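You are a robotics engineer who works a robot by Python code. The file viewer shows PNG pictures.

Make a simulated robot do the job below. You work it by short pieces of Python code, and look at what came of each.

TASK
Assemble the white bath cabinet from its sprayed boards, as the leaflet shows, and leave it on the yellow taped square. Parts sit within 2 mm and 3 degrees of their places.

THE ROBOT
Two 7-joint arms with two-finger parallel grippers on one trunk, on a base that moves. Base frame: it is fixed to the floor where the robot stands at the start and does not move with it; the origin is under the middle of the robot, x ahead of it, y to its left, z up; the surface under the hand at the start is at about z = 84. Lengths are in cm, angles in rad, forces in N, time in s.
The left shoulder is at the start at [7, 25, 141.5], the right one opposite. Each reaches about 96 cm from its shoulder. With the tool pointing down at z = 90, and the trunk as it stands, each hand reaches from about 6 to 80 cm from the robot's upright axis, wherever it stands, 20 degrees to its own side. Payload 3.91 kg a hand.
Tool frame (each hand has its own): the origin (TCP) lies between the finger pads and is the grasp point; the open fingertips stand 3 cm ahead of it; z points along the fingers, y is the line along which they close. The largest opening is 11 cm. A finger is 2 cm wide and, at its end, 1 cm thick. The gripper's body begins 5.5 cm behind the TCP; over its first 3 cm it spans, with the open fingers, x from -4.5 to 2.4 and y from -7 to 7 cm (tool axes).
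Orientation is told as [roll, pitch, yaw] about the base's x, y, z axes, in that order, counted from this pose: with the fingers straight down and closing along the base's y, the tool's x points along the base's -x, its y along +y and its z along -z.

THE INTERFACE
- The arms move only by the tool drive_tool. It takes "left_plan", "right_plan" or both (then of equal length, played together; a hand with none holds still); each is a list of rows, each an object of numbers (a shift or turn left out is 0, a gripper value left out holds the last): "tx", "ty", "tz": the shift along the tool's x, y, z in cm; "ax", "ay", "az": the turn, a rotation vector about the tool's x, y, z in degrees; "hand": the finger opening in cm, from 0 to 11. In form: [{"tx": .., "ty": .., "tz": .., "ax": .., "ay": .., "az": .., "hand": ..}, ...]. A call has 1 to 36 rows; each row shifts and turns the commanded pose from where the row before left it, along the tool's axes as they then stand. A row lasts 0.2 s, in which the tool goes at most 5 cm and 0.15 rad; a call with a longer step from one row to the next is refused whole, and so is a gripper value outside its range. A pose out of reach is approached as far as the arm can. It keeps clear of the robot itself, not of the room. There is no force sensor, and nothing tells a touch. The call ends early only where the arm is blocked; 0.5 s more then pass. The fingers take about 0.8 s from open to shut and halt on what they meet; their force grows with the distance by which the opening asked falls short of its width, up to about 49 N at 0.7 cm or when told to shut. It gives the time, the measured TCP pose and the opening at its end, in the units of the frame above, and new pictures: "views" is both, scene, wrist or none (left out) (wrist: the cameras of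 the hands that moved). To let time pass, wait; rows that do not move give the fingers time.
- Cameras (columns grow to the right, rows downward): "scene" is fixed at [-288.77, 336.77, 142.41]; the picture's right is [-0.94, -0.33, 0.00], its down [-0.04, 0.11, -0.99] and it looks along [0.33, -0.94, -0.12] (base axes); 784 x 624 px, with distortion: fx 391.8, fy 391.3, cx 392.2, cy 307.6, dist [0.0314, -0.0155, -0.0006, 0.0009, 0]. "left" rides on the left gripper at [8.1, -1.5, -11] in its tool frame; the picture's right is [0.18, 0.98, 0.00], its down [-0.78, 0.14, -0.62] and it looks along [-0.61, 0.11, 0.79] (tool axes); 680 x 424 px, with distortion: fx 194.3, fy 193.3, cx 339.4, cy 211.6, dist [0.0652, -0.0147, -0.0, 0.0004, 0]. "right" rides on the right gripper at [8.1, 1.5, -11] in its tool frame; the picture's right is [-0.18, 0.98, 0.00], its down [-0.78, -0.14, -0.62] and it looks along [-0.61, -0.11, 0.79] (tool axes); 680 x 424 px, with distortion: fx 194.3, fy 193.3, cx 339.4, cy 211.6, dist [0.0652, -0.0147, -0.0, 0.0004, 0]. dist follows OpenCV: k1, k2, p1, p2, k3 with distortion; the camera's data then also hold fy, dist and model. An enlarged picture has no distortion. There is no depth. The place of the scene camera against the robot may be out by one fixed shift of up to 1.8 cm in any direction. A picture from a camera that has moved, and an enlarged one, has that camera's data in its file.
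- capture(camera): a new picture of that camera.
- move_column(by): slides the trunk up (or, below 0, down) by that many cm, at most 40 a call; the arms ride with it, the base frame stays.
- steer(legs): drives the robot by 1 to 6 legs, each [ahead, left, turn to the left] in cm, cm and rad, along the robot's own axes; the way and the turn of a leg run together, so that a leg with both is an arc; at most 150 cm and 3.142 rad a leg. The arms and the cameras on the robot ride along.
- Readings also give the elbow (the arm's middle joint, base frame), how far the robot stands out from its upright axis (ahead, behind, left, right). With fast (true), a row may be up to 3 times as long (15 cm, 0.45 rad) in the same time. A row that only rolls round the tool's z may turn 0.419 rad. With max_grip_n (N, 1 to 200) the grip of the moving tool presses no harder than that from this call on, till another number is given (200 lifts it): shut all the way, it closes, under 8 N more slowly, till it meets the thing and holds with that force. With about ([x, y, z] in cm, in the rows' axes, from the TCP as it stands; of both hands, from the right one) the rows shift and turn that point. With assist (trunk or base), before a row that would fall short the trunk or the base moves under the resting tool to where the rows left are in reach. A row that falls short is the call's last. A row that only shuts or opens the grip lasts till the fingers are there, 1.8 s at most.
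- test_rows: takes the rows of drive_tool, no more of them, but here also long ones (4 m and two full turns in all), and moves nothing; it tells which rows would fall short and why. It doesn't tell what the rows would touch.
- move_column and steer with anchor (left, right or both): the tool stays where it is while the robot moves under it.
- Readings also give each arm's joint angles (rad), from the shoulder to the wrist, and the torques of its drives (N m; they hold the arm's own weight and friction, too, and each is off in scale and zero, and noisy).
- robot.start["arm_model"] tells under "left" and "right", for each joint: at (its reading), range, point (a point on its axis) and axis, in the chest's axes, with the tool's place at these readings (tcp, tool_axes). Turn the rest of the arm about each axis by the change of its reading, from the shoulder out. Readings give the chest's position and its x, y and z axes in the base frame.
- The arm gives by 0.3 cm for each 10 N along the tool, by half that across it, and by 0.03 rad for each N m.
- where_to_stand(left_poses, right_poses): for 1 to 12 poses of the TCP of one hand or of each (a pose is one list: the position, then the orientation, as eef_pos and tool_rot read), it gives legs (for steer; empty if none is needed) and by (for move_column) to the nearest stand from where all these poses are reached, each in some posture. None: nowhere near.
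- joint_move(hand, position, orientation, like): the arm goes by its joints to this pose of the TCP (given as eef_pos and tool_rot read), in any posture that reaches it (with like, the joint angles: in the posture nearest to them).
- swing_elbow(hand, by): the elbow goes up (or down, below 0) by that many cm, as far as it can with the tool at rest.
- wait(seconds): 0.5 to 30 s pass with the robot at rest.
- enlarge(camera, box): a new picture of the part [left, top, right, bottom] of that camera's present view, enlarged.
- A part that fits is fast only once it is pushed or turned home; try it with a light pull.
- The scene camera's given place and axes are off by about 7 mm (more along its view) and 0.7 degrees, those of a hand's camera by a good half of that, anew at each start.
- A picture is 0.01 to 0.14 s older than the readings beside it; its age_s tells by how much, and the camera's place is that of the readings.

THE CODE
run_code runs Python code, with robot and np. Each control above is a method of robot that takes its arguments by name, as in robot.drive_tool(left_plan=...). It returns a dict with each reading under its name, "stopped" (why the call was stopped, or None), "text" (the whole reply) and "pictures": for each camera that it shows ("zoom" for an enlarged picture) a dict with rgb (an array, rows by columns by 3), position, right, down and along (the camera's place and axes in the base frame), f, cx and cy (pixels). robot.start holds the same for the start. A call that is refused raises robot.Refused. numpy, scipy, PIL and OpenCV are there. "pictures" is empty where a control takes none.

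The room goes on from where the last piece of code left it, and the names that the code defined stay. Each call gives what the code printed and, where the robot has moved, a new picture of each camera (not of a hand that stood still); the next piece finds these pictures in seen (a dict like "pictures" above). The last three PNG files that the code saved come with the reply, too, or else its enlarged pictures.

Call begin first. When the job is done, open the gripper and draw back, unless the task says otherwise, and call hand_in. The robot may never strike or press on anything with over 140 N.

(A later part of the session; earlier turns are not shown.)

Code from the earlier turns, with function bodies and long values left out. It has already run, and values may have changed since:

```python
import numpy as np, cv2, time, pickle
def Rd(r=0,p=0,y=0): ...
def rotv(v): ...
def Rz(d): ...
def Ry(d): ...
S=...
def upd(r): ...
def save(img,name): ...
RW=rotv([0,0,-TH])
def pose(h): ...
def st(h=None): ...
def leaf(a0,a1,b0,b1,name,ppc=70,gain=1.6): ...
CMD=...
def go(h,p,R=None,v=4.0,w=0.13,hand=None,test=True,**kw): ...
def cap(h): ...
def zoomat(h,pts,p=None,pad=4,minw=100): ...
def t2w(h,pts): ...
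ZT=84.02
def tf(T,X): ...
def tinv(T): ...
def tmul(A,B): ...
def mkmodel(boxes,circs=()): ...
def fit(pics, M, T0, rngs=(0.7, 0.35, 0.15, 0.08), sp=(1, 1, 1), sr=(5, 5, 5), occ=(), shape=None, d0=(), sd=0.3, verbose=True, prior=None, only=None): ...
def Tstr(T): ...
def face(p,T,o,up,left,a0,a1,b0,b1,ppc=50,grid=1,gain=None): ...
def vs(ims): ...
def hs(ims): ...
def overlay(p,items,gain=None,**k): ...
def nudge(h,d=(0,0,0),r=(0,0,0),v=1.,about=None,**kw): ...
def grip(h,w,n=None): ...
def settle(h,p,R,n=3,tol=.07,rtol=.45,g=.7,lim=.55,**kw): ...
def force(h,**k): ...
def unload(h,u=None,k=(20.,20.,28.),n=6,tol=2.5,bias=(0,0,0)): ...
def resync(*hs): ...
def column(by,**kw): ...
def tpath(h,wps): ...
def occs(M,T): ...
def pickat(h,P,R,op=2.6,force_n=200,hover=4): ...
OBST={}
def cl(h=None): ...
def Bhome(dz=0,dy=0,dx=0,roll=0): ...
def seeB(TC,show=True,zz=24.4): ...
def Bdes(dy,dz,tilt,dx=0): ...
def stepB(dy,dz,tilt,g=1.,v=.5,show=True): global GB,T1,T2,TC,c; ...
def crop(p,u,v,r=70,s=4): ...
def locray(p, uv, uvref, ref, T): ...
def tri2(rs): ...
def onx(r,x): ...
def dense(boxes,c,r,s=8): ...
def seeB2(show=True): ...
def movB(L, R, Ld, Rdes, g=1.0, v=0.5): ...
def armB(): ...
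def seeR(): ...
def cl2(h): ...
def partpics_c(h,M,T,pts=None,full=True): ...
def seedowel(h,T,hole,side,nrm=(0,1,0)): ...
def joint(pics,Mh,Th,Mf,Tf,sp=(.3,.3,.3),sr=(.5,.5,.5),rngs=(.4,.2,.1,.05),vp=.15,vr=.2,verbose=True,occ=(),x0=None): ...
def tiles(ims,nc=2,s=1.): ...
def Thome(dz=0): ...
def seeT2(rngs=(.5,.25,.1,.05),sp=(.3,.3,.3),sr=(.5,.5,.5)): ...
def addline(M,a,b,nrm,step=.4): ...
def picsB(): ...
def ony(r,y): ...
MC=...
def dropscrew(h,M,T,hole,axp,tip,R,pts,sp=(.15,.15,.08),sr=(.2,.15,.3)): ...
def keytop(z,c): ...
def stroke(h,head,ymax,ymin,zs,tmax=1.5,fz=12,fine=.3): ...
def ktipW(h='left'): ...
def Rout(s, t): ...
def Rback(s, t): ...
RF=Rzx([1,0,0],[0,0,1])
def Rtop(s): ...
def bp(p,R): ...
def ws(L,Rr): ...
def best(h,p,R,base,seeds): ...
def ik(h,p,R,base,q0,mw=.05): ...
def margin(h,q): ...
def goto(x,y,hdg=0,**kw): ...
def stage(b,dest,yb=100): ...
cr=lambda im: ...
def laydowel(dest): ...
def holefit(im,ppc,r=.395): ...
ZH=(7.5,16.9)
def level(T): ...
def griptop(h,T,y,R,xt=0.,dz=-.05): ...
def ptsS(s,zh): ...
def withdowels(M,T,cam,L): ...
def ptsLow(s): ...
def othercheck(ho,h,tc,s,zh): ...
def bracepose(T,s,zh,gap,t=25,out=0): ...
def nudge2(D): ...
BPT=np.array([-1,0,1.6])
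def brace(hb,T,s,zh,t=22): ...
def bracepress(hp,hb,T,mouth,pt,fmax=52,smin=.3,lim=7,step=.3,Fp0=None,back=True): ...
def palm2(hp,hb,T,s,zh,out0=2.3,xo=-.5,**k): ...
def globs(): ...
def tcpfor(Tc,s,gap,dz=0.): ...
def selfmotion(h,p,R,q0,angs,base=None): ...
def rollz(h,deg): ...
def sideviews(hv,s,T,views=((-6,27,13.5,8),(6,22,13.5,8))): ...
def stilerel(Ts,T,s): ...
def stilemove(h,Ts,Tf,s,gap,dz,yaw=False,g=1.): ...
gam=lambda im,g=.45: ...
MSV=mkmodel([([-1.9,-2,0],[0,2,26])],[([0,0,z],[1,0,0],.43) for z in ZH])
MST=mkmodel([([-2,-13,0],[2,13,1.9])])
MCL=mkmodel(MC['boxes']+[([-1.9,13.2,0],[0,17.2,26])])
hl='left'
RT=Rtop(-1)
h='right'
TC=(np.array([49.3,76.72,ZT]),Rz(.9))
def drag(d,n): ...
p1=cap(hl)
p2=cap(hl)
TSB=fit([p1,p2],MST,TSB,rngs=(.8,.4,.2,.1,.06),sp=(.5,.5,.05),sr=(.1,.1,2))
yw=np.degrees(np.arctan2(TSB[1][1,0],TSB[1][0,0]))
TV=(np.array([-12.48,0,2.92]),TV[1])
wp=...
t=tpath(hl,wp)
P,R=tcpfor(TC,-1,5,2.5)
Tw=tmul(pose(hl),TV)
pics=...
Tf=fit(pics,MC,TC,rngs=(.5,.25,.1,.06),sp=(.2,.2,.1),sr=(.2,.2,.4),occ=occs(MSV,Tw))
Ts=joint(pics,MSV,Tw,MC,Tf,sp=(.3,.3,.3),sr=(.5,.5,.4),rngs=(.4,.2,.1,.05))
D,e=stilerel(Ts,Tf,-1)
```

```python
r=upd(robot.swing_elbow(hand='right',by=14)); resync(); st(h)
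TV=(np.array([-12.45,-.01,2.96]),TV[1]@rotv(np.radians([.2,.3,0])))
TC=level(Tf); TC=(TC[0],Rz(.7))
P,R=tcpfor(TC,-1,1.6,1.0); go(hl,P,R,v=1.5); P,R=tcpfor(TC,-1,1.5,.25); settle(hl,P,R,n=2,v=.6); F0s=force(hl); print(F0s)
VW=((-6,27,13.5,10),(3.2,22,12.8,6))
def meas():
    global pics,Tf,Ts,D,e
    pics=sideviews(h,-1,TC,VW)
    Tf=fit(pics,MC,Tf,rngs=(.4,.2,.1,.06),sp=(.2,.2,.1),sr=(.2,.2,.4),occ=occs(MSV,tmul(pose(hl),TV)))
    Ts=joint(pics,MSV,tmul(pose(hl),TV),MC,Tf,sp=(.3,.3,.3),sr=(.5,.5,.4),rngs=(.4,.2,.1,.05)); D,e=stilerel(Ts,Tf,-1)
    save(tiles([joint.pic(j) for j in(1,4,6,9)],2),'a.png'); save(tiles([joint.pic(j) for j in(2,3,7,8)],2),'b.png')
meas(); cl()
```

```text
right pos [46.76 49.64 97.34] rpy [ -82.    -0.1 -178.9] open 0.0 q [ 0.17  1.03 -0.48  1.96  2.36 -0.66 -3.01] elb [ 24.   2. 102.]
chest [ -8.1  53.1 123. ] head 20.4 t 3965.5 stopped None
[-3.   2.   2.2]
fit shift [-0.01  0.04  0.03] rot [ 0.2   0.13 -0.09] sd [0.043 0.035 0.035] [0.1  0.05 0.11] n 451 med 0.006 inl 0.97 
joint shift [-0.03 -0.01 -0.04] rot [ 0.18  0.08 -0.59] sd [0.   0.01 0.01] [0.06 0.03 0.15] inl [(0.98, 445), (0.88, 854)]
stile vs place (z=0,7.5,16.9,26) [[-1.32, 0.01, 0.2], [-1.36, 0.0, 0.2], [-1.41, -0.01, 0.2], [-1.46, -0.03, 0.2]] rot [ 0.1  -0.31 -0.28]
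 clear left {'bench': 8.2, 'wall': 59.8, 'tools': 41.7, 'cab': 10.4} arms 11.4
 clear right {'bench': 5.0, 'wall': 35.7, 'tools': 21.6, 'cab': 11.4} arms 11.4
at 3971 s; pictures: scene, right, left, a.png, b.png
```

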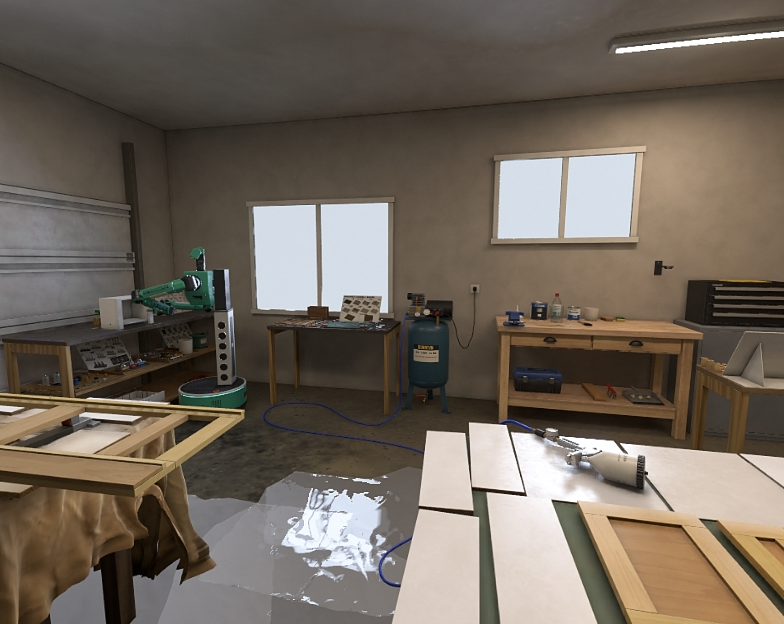

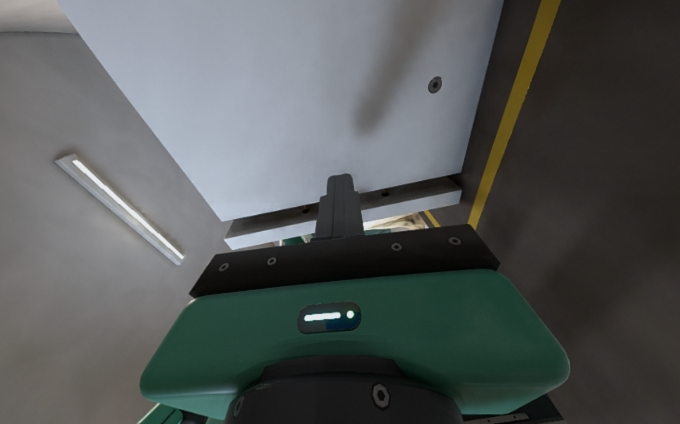

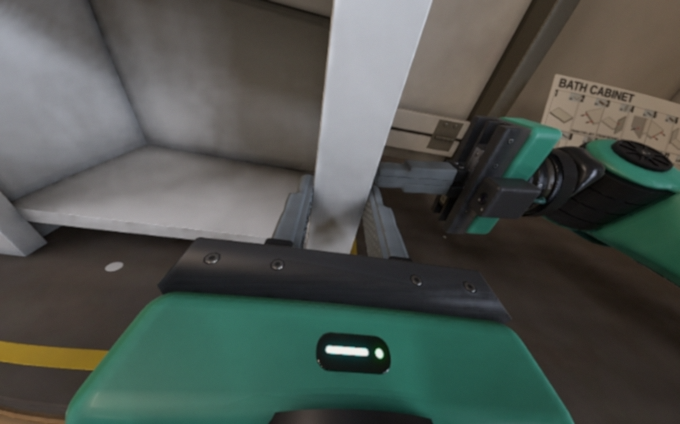

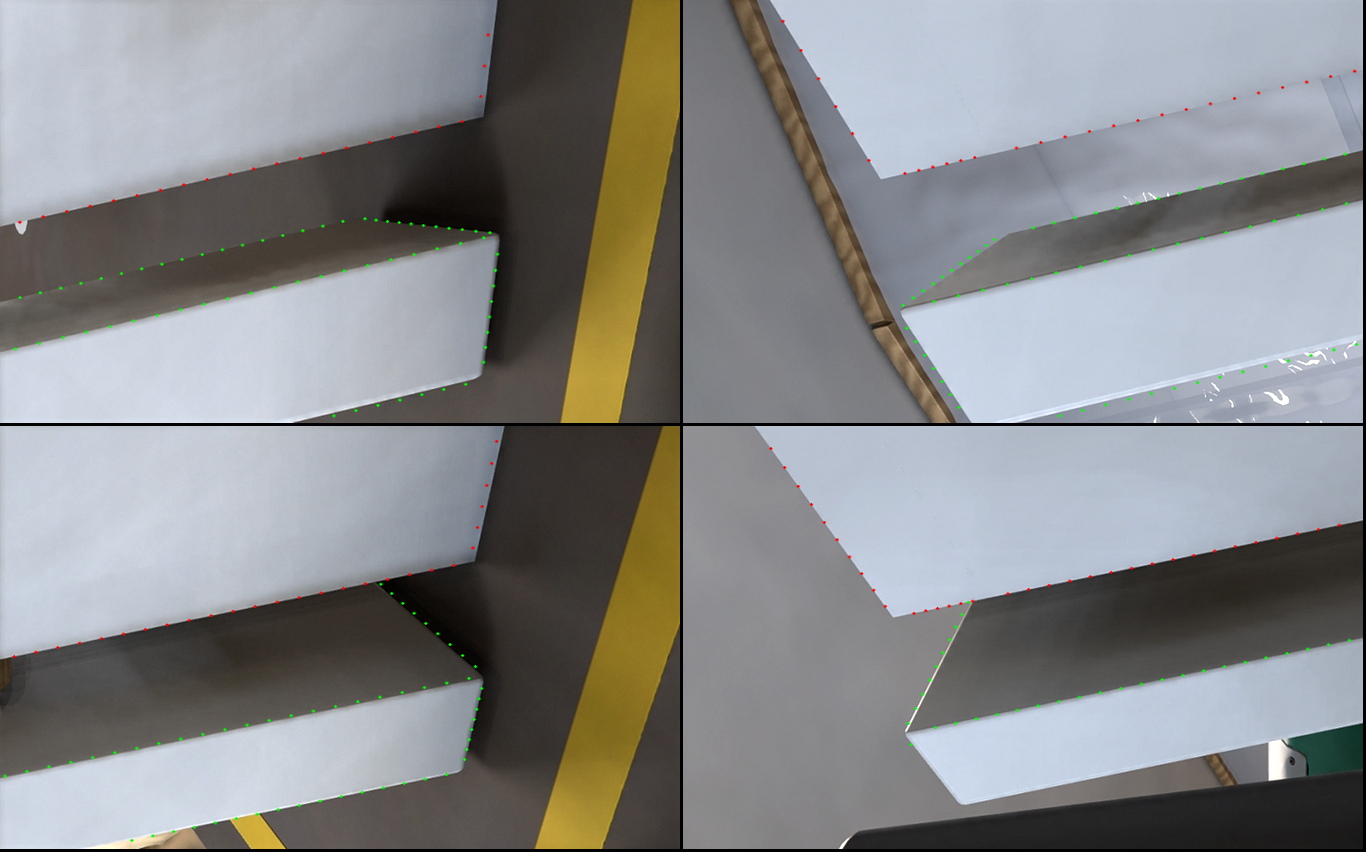

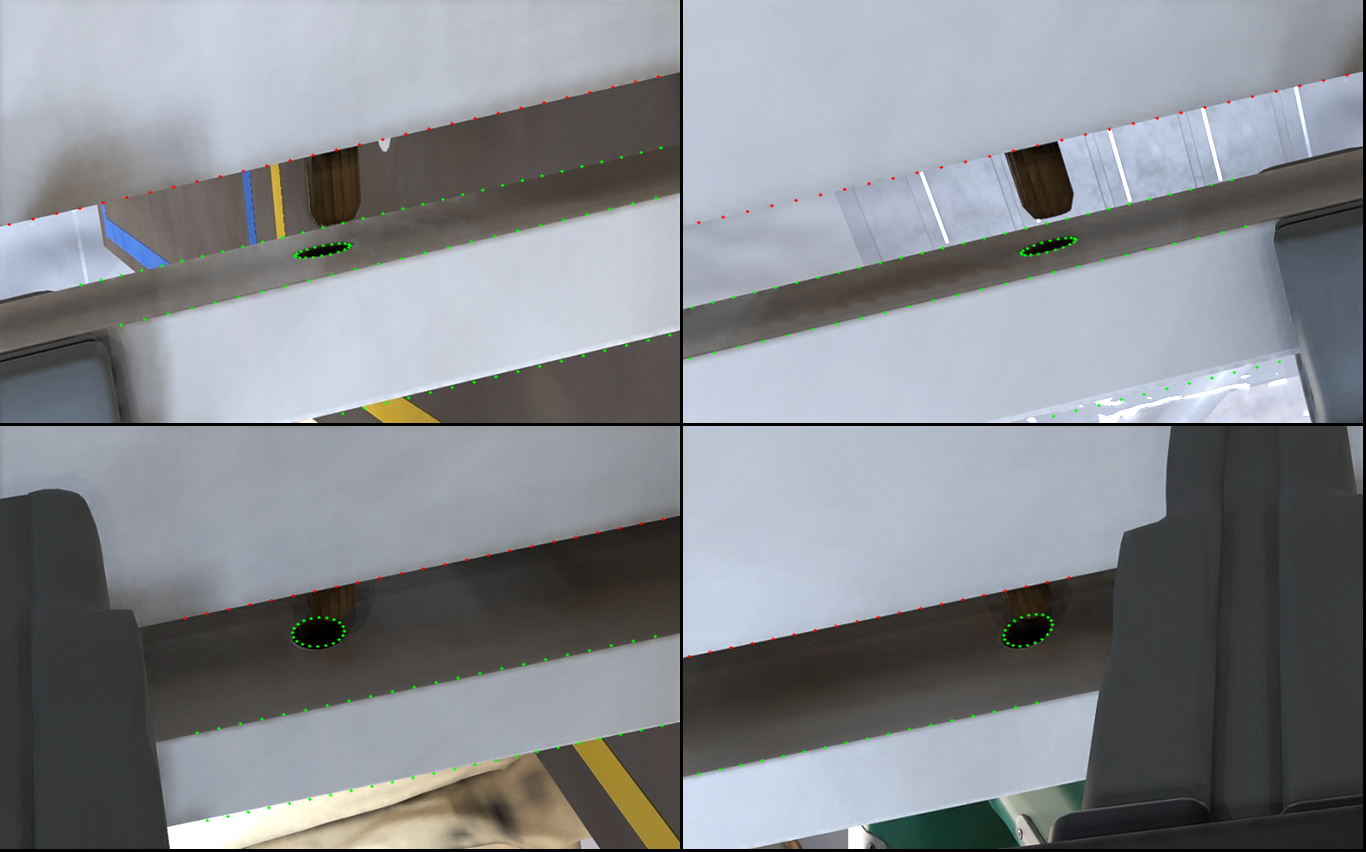

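```python
MSV=mkmodel([([-1.8,-2,0],[0,2,26])],[([0,0,z],[1,0,0],.43) for z in ZH])
nudge(hl,(.15,0,-.13),(-.05,.22,0),v=.5,about=tf(Ts,[0,0,12.2])); print(force(hl))
meas()
if abs(e[1:3,1]).max()<.12 and abs(e[1:3,2]).max()<.12:
    F0s=force(hl); p0=pose(hl)[0]
    for i in range(6):
        nudge(hl,(.13,0,0),v=.5); F=force(hl)-F0s; print((pose(hl)[0]-p0).round(2),F.round(1))
        if F[0]>3.5: break
    meas()
```

```text
[-2.3  1.1  2.4]
fit shift [ 0.08 -0.04 -0.03] rot [-0.11 -0.02 -0.04] sd [0.043 0.035 0.035] [0.1  0.05 0.11] n 452 med 0.005 inl 0.97 
joint shift [ 0.09 -0.03 -0.03] rot [-0.14 -0.1  -0.02] sd [0.   0.01 0.01] [0.05 0.02 0.13] inl [(0.98, 448), (0.88, 899)]
stile vs place (z=0,7.5,16.9,26) [[-1.28, -0.07, 0.11], [-1.31, -0.06, 0.11], [-1.34, -0.05, 0.11], [-1.37, -0.05, 0.11]] rot [-0.05 -0.19  0.11]
[0.23 0.04 0.02] [-0.6  0.9  0.5]
[ 0.47 -0.   -0.14] [-1.1  0.7  0.8]
[0.52 0.03 0.04] [-0.4  0.9  0. ]
[ 0.65  0.05 -0.07] [-0.6 -0.1  3.5]
[ 0.69  0.03 -0.07] [ 0.9 -0.8  3.5]
[ 0.74  0.08 -0.15] [3.  1.4 3. ]
fit shift [-0.    0.02  0.05] rot [-0.03 -0.05  0.31] sd [0.043 0.035 0.035] [0.1  0.05 0.11] n 443 med 0.004 inl 0.98 
joint shift [-0.05 -0.07  0.03] rot [-0.18  0.01  0.03] sd [0.   0.01 0.01] [0.05 0.02 0.13] inl [(0.98, 442), (0.89, 928)]
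stile vs place (z=0,7.5,16.9,26) [[-0.76, 0.01, -0.03], [-0.76, 0.01, -0.03], [-0.75, 0.01, -0.03], [-0.75, 0.0, -0.03]] rot [ 0.02  0.02 -0.17]
at 3979 s; pictures: scene, left, a.png, b.png
```

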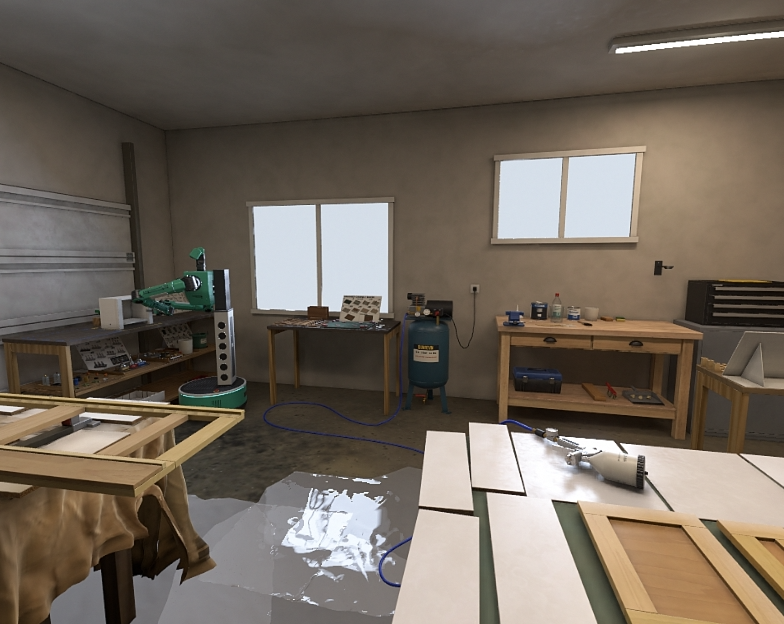

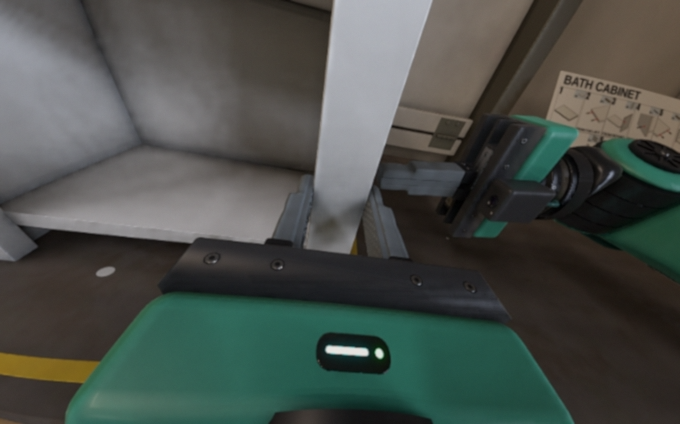

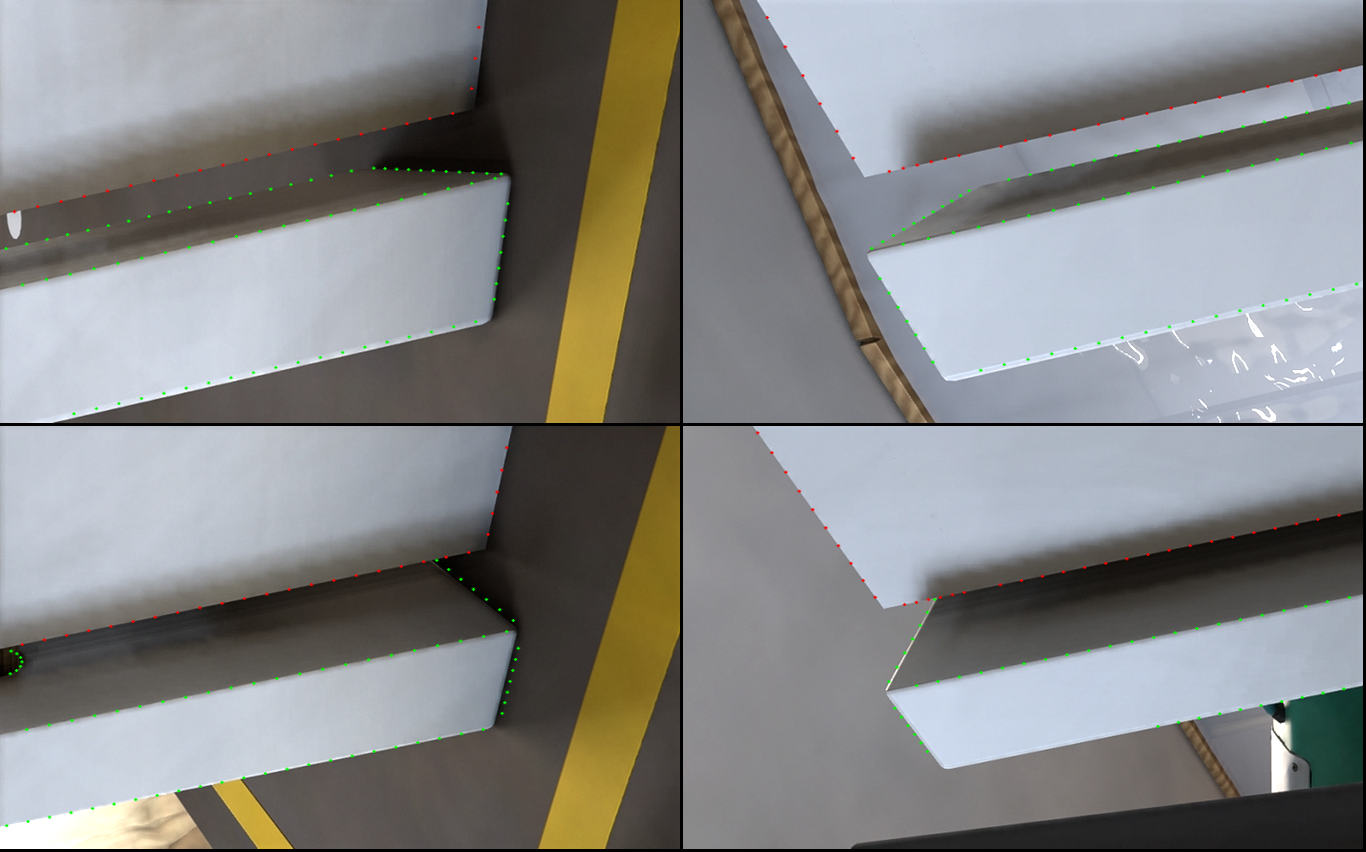

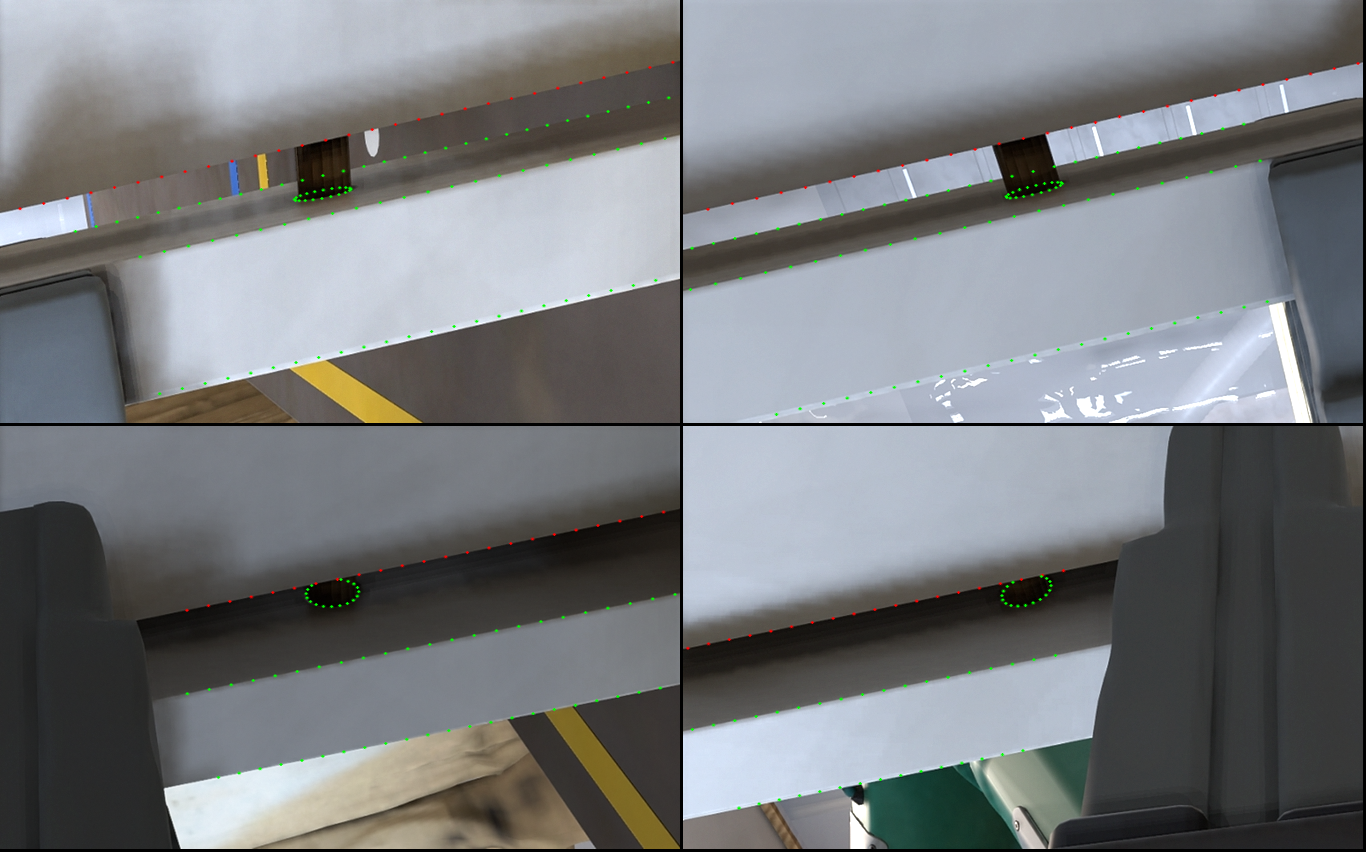

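```python
TC=(np.array([49.38,76.66,ZT]),Rz(.85)); u=TC[1][:,0]
P0,Rb=bracepose(TC,-1,12.3,1.3,t=20,out=7); go(h,P0,Rb); cl(h)
p=cap(h); T=fit([p],MCL,TC,rngs=(.6,.3,.12,.06),sp=(.3,.3,.2),sr=(.3,.3,.5)); print(Tstr(T))
P1,Rb=bracepose(TC,-1,12.3,1.1,t=20); go(h,P1,Rb,v=1.5); st(h); cl(h)
brace(h,TC,-1,12.3,t=20)
pt=np.array([-.3,0,2.96]); mouth=t2w(hl,pt)+u*.75
r=bracepress(hl,h,TC,mouth,pt,fmax=26,smin=-.4,step=.25,Fp0=F0s); print(r,force(hl),force(h,at=BPT),S['left_opening'])
```

```text
clear right {'bench': 10.9, 'wall': 18.4, 'tools': 13.4, 'cab': 11.2} arms 26.8
fit shift [ 0.12 -0.12 -0.01] rot [0.11 0.13 0.01] sd [0.013 0.023 0.012] [0.06 0.06 0.05] n 567 med 0.018 inl 0.84 
[49.47 76.56 84.03] [0.11 0.13 0.86]
right pos [69.79 60.09 97.01] rpy [ -70.1    0.1 -179.3] open 0.0 q [ 0.82  0.56 -0.63  1.17  1.91 -1.06 -2.79] elb [ 38.  22. 101.]
chest [ -8.   53.1 123.1] head 20.4 t 3982.9 stopped None
 clear right {'bench': 8.9, 'wall': 18.7, 'tools': 7.4, 'cab': 4.5} arms 22.0
brace 0.40:2 0.27:3
0.34:4/0 0.51:5/3 0.44:10/8 0.43:15/11 0.31:19/18 0.14:23/22 0.05:26/28 [26.3 -1.5 -2. ] [-27.9  -3.3   4. ] db 0.11
(np.float64(0.05078340718365801), np.float64(26.274853789340035)) [-2.2  3.5  4.3] [-0.3 -0.6  0.3] 3.92
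at 3991 s; pictures: scene, right, left
```

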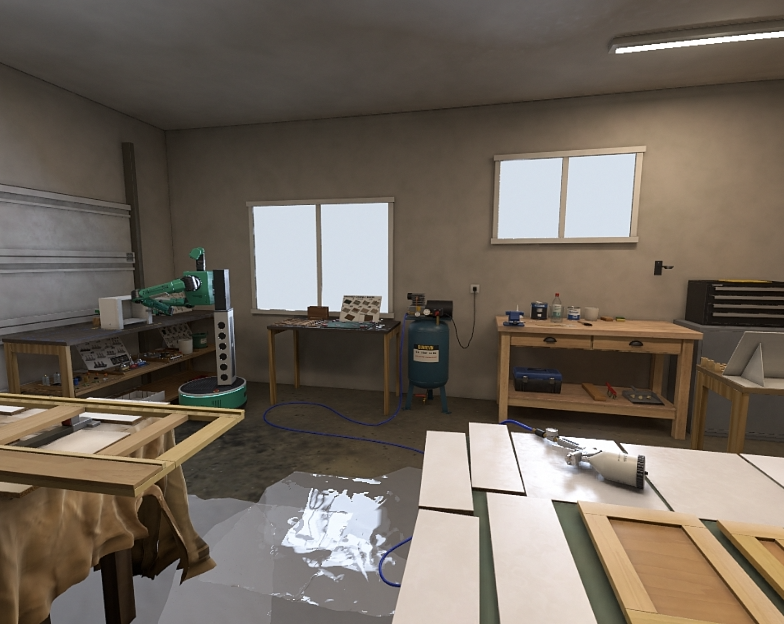

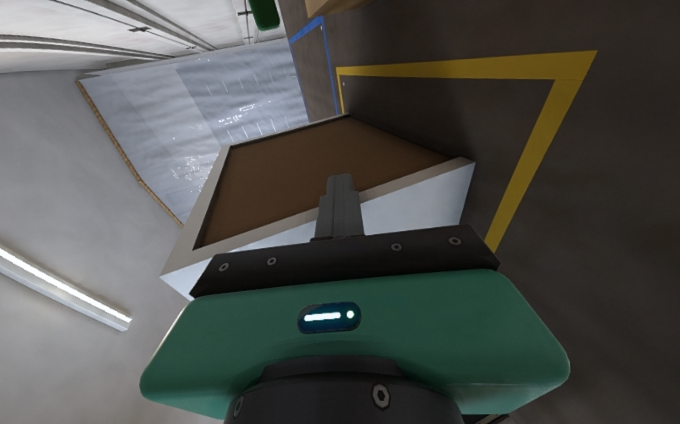

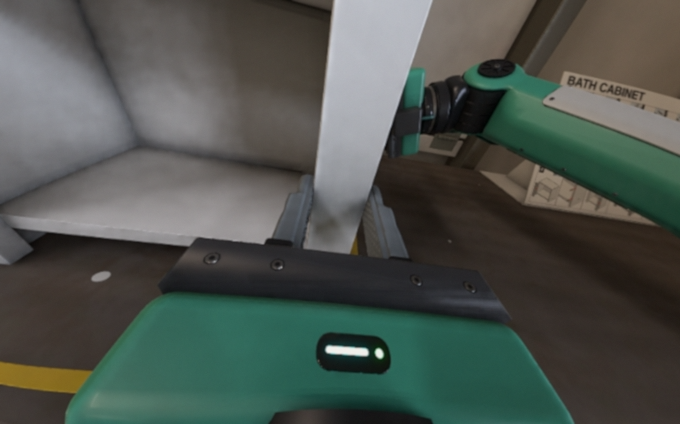

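```python
unload(hl,None,bias=F0s); grip(hl,6.2)
R=TC[1]@RF; pt=np.array([-.5,0,-5.5]); mouth=tf(TC,[0,-15.2,12.2])
nudge(h,u*.4); brace(h,TC,-1,12.3,t=20)
settle(hl,mouth-u*3.0-R@pt,R,v=2,n=2,tol=.12); cl()
r=bracepress(hl,h,TC,mouth,pt,fmax=59,smin=1.0); print(r)
nudge(hl,-u*1.5,v=.6); go(hl,mouth-u*15-R@pt,R,v=2.5)
nudge(h,u*1.0); nudge(h,-CMD[h][1][:,2]*7,v=2)
pics=sideviews(h,-1,TC,((-7.5,27,13.5,12),))
MCF=mkmodel(MC['boxes']+[([-1.9,13.2,0],[0,17.2,26]),([-1.9,-17.2,0],[0,-13.2,26])]); OBST['cab']=occs(MCF,TC)
go(h,tf(TC,[-8,-27,30]),Rout(-1,45)); go(h,tf(TC,[-7.9,-15,33]),Rout(-1,85)); cl()
z=zoomat(h,tf(TC,[[-2,-12.5,26],[2,-18,26]]))
T=fit([cap(h),z],MCF,TC,rngs=(.4,.2,.1,.06),sp=(.2,.2,.1),sr=(.2,.2,.4)); print(Tstr(T))
save(vs([hs([gam(pics[1]['rgb'],.7),gam(pics[4]['rgb'],.7)]),hs([z['rgb'],face(z,T,[0,-15.2,26],[1,0,0],[0,1,0],-2.1,1.3,-2.5,2.5,ppc=120,grid=.5)])]),'a.png')
```

```text
brace 0.33:1 0.15:0 0.16:2 0.15:5
 clear left {'bench': 8.1, 'wall': 52.6, 'tools': 34.5, 'cab': 3.4} arms 17.8
 clear right {'bench': 8.7, 'wall': 19.8, 'tools': 8.0, 'cab': 4.4} arms 17.8
2.74:-1/3 2.23:1/4 2.28:2/4 1.94:7/4 1.94:13/7 1.93:17/10 1.81:23/15 1.93:29/22 1.86:33/28 1.70:40/34 1.60:45/41 1.74:51/47 1.69:59/55 1.48:67/62 [ 67.4  -4.4 -12.9] [-62.2  -2.8   9.6] db 0.19
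(np.float64(1.4775190991544562), np.float64(67.32731031525121))
 clear left {'bench': 9.4, 'wall': 64.6, 'tools': 46.5, 'cab': 13.4} arms 17.6
 clear right {'bench': 31.5, 'wall': 46.1, 'tools': 39.2, 'cab': 13.6} arms 17.6
fit shift [ 0.12 -0.13 -0.05] rot [ 0.07  0.05 -1.03] sd [0.013 0.007 0.021] [0.02 0.06 0.02] n 292 med 0.008 inl 0.95 
[49.49 76.68 83.98] [ 0.07  0.05 -0.18]
at 4019 s; pictures: scene, right, left, a.png
```

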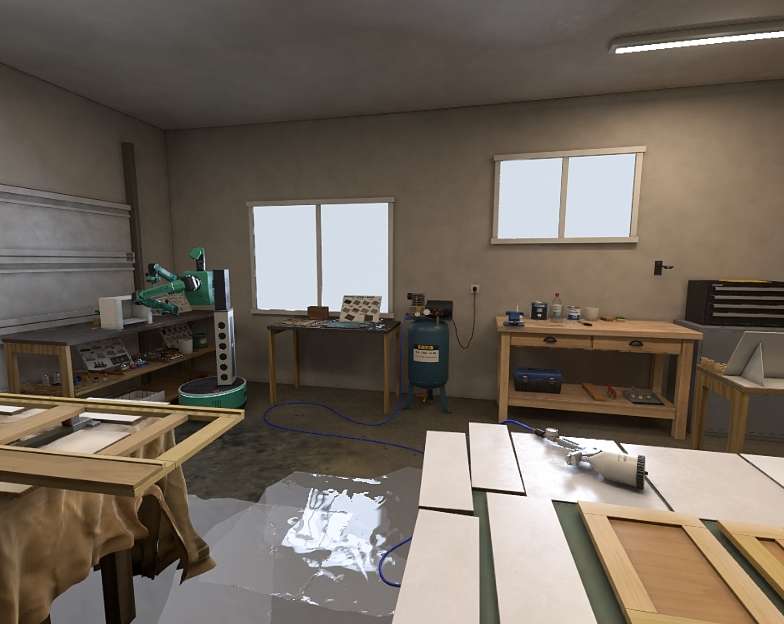

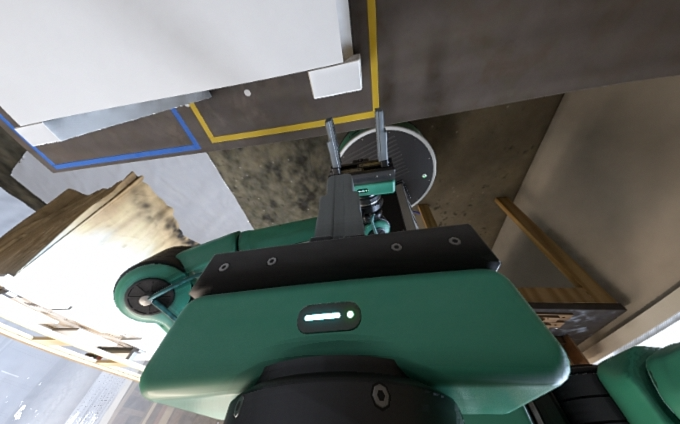

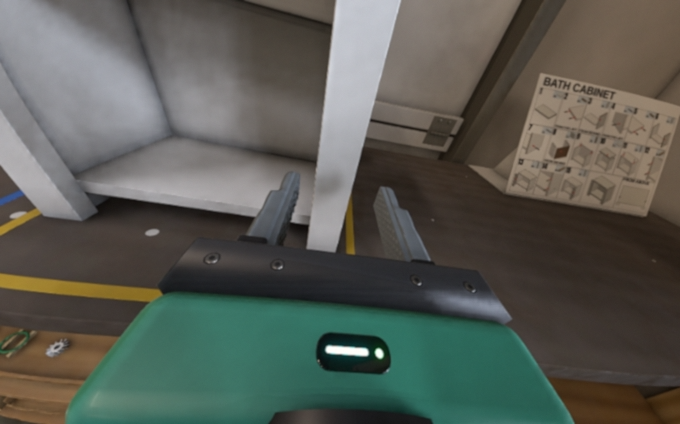

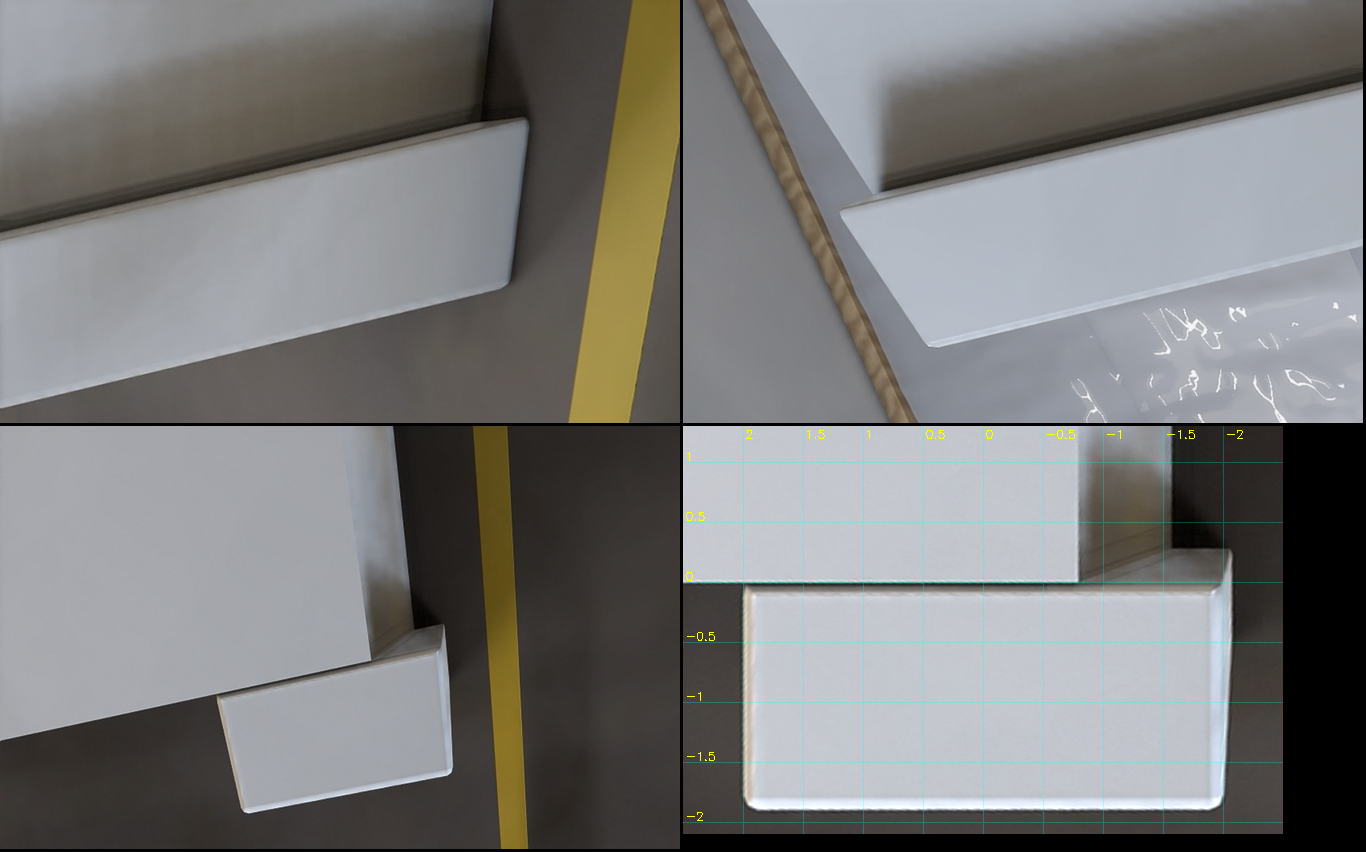

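```python
TC=level(T); TC=(TC[0],Rz(.1)); OBST['cab']=occs(MCF,TC)
go(hl,tf(TC,[-11,-3,14]),TC[1]@RF,hand=0); cl(hl)
pf=cap(hl); zf=[zoomat(hl,tf(TC,[[-2,s*12,zc-2.5],[0,s*18,zc+2.5]])) for s in(1,-1) for zc in(2.5,23.5)]
T=fit([pf]+zf,MCF,TC,rngs=(.6,.3,.12,.06),sp=(.3,.3,.2),sr=(.3,.3,1)); print(Tstr(T))
save(overlay(pf,[(MCF,T)],s=2),'a.png')
go(h,tf(TC,[0,-28,32]),Rout(-1,50)); go(h,tf(TC,[19,-25,17]),Rout(-1,20)); cl(h)
pb=cap(h); zb=[zoomat(h,tf(TC,P)) for P in([[17,-16,0],[18,-9,4]],[[17,-16,22],[18,-9,26]],[[17,16,0],[18,5,4]],[[17,16,22],[18,5,26]])]
Tb=fit([pb]+zb,MCF,T,rngs=(.6,.3,.12,.06),sp=(.3,.3,.2),sr=(.3,.3,1)); print(Tstr(Tb))
save(tiles([gam(z['rgb'],.6) for z in zb],2),'b.png')
```

```text
clear left {'bench': 11.2, 'wall': 66.2, 'tools': 48.0, 'cab': 15.3} arms 19.0
fit shift [ 0.01 -0.03 -0.04] rot [ 0.05  0.4  -0.34] sd [0.004 0.004 0.004] [0.02 0.03 0.04] n 871 med 0.028 inl 0.77 
[49.42 76.71 84.03] [ 0.05  0.4  -0.24]
 clear right {'bench': 13.1, 'wall': 20.3, 'tools': 15.8, 'cab': 12.6} arms 37.0
fit shift [-0.03 -0.08 -0.02] rot [-0.12 -0.39  0.18] sd [0.002 0.007 0.002] [0.01 0.01 0.01] n 1227 med 0.023 inl 0.93 
[49.47 76.58 83.96] [-0.06  0.01 -0.05]
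at 4024 s; pictures: scene, right, left, a.png, b.png
```

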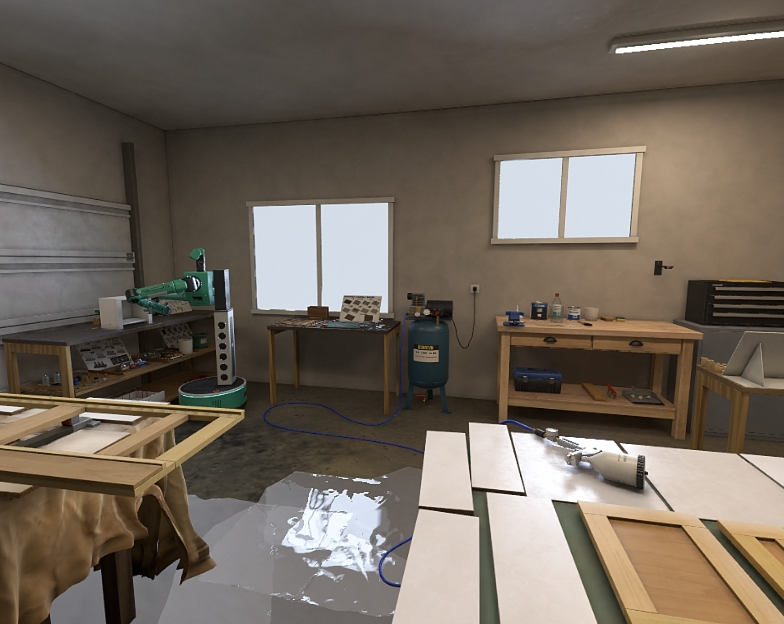

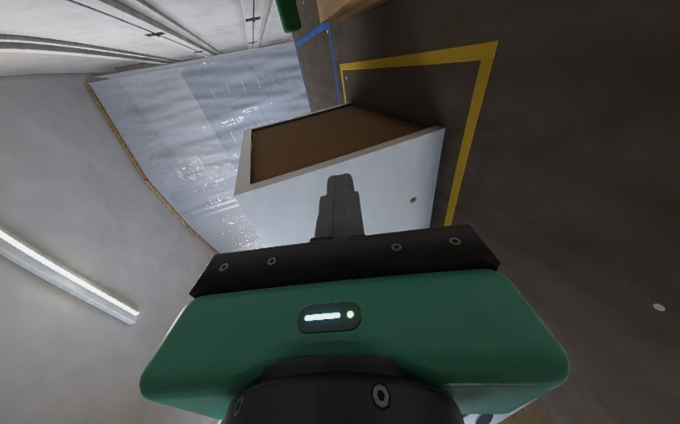

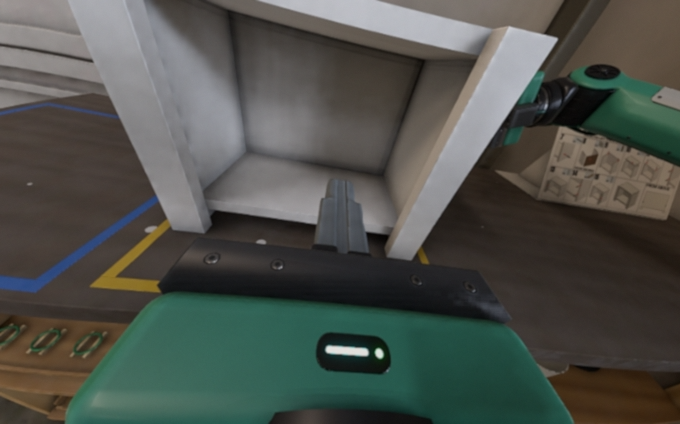

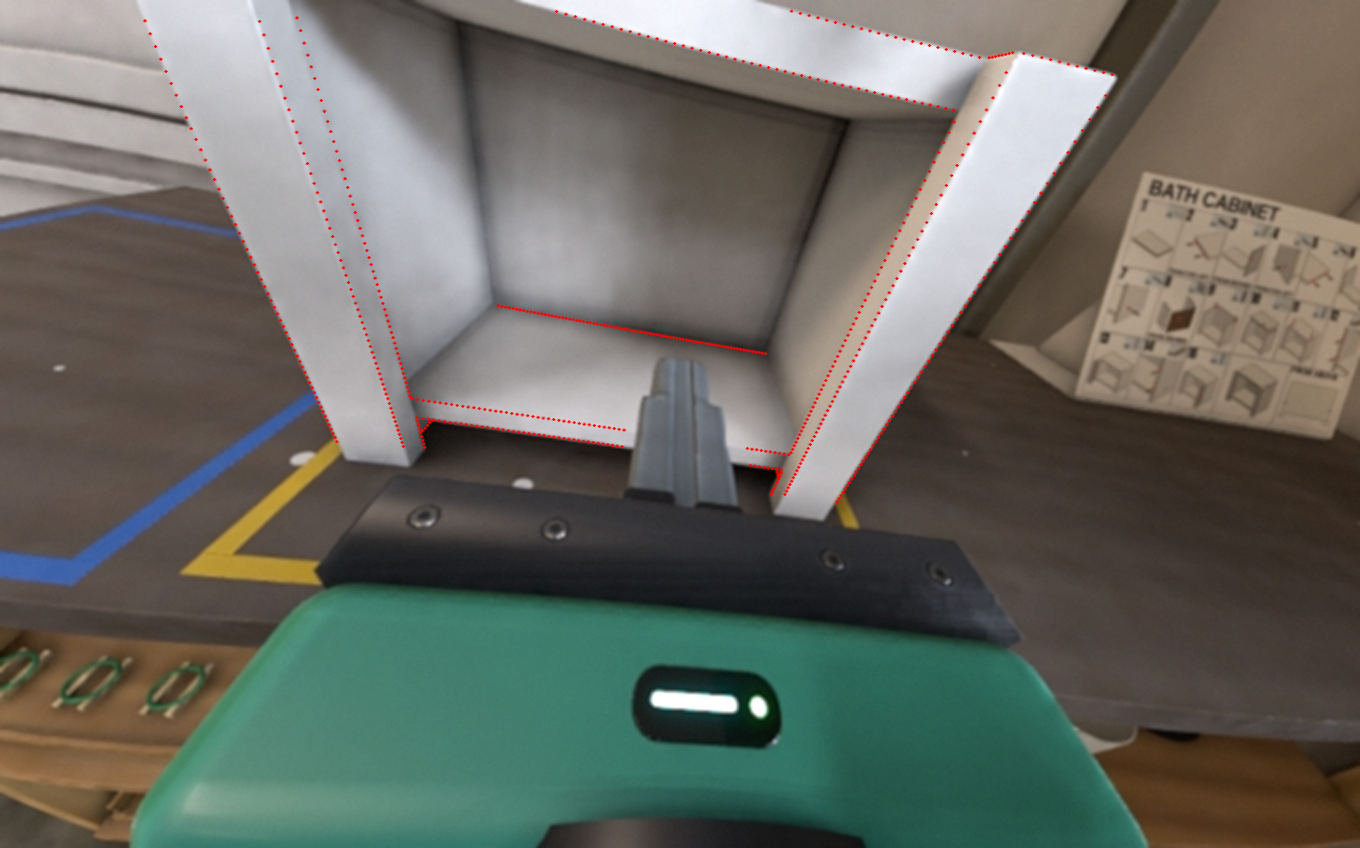

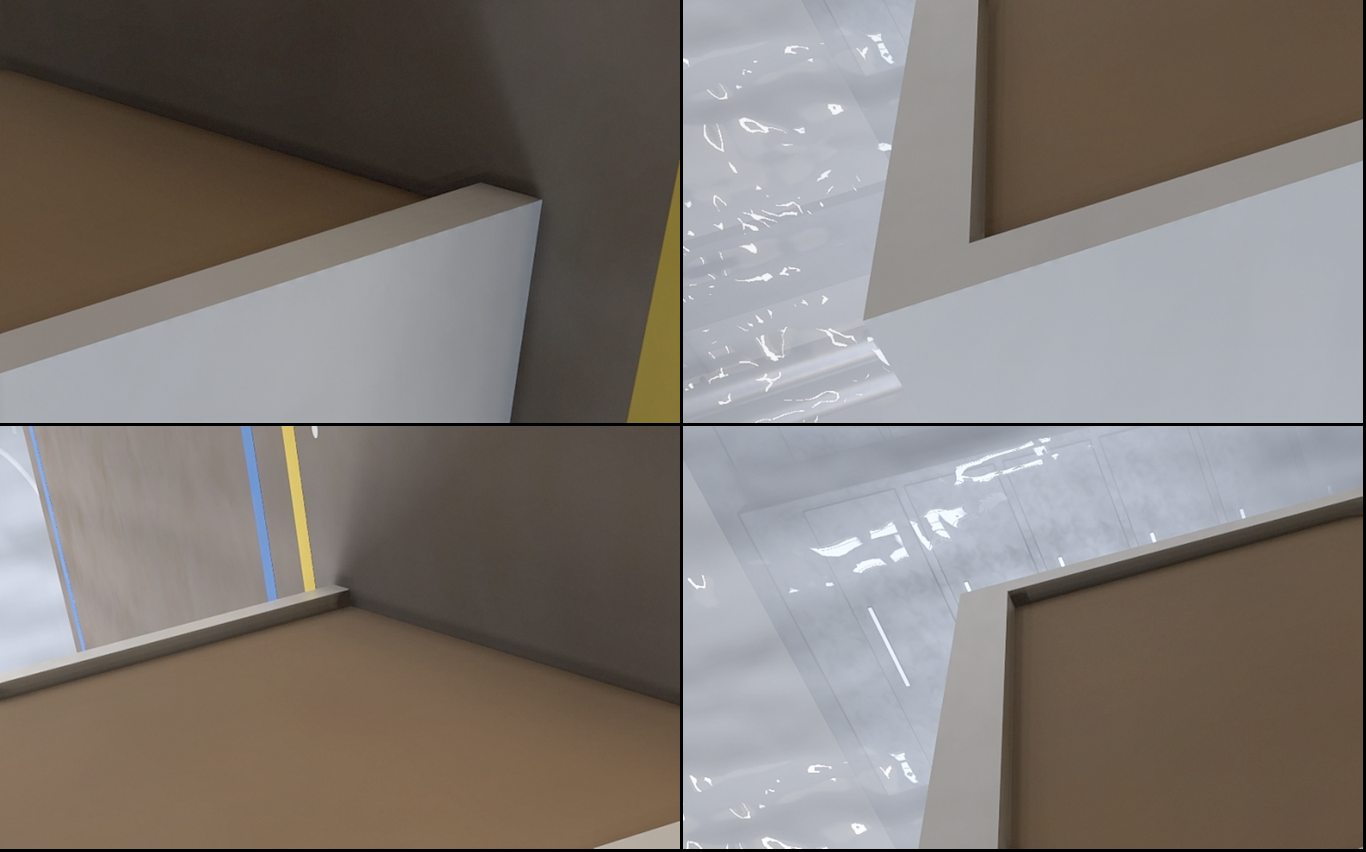

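```python
for p,RR in [(np.array([56,44,110.]),Rout(-1,45)),(np.array([50,37,110.]),Rout(-1,85)),(np.array([50,30,110.]),Rd(0,0,90)),(np.array([52,20,110.]),Rd(0,0,0))]: go(h,p,RR)
go(h,np.array([62,-3,104.]),Rd(0,-35,-10),hand=9); cl(h)
go(h,np.array([66,-6,106.]),Rd(0,-40,0)); cl(h)
im1=leaf(18,30,0,21,'l1x.png',ppc=60,gain=1.5); im2=leaf(18,30,20,41,'l2x.png',ppc=60,gain=1.5)
im3=leaf(9,19,0,41,'l3x.png',ppc=33,gain=1.5)
```

```text
clear right {'bench': 22.2, 'wall': 25.0, 'tools': 57.9, 'cab': 44.6} arms 37.0
 clear right {'bench': 23.0, 'wall': 24.3, 'tools': 60.1, 'cab': 44.6} arms 37.0
at 4036 s; pictures: scene, right, l1x.png, l2x.png, l3x.png
```

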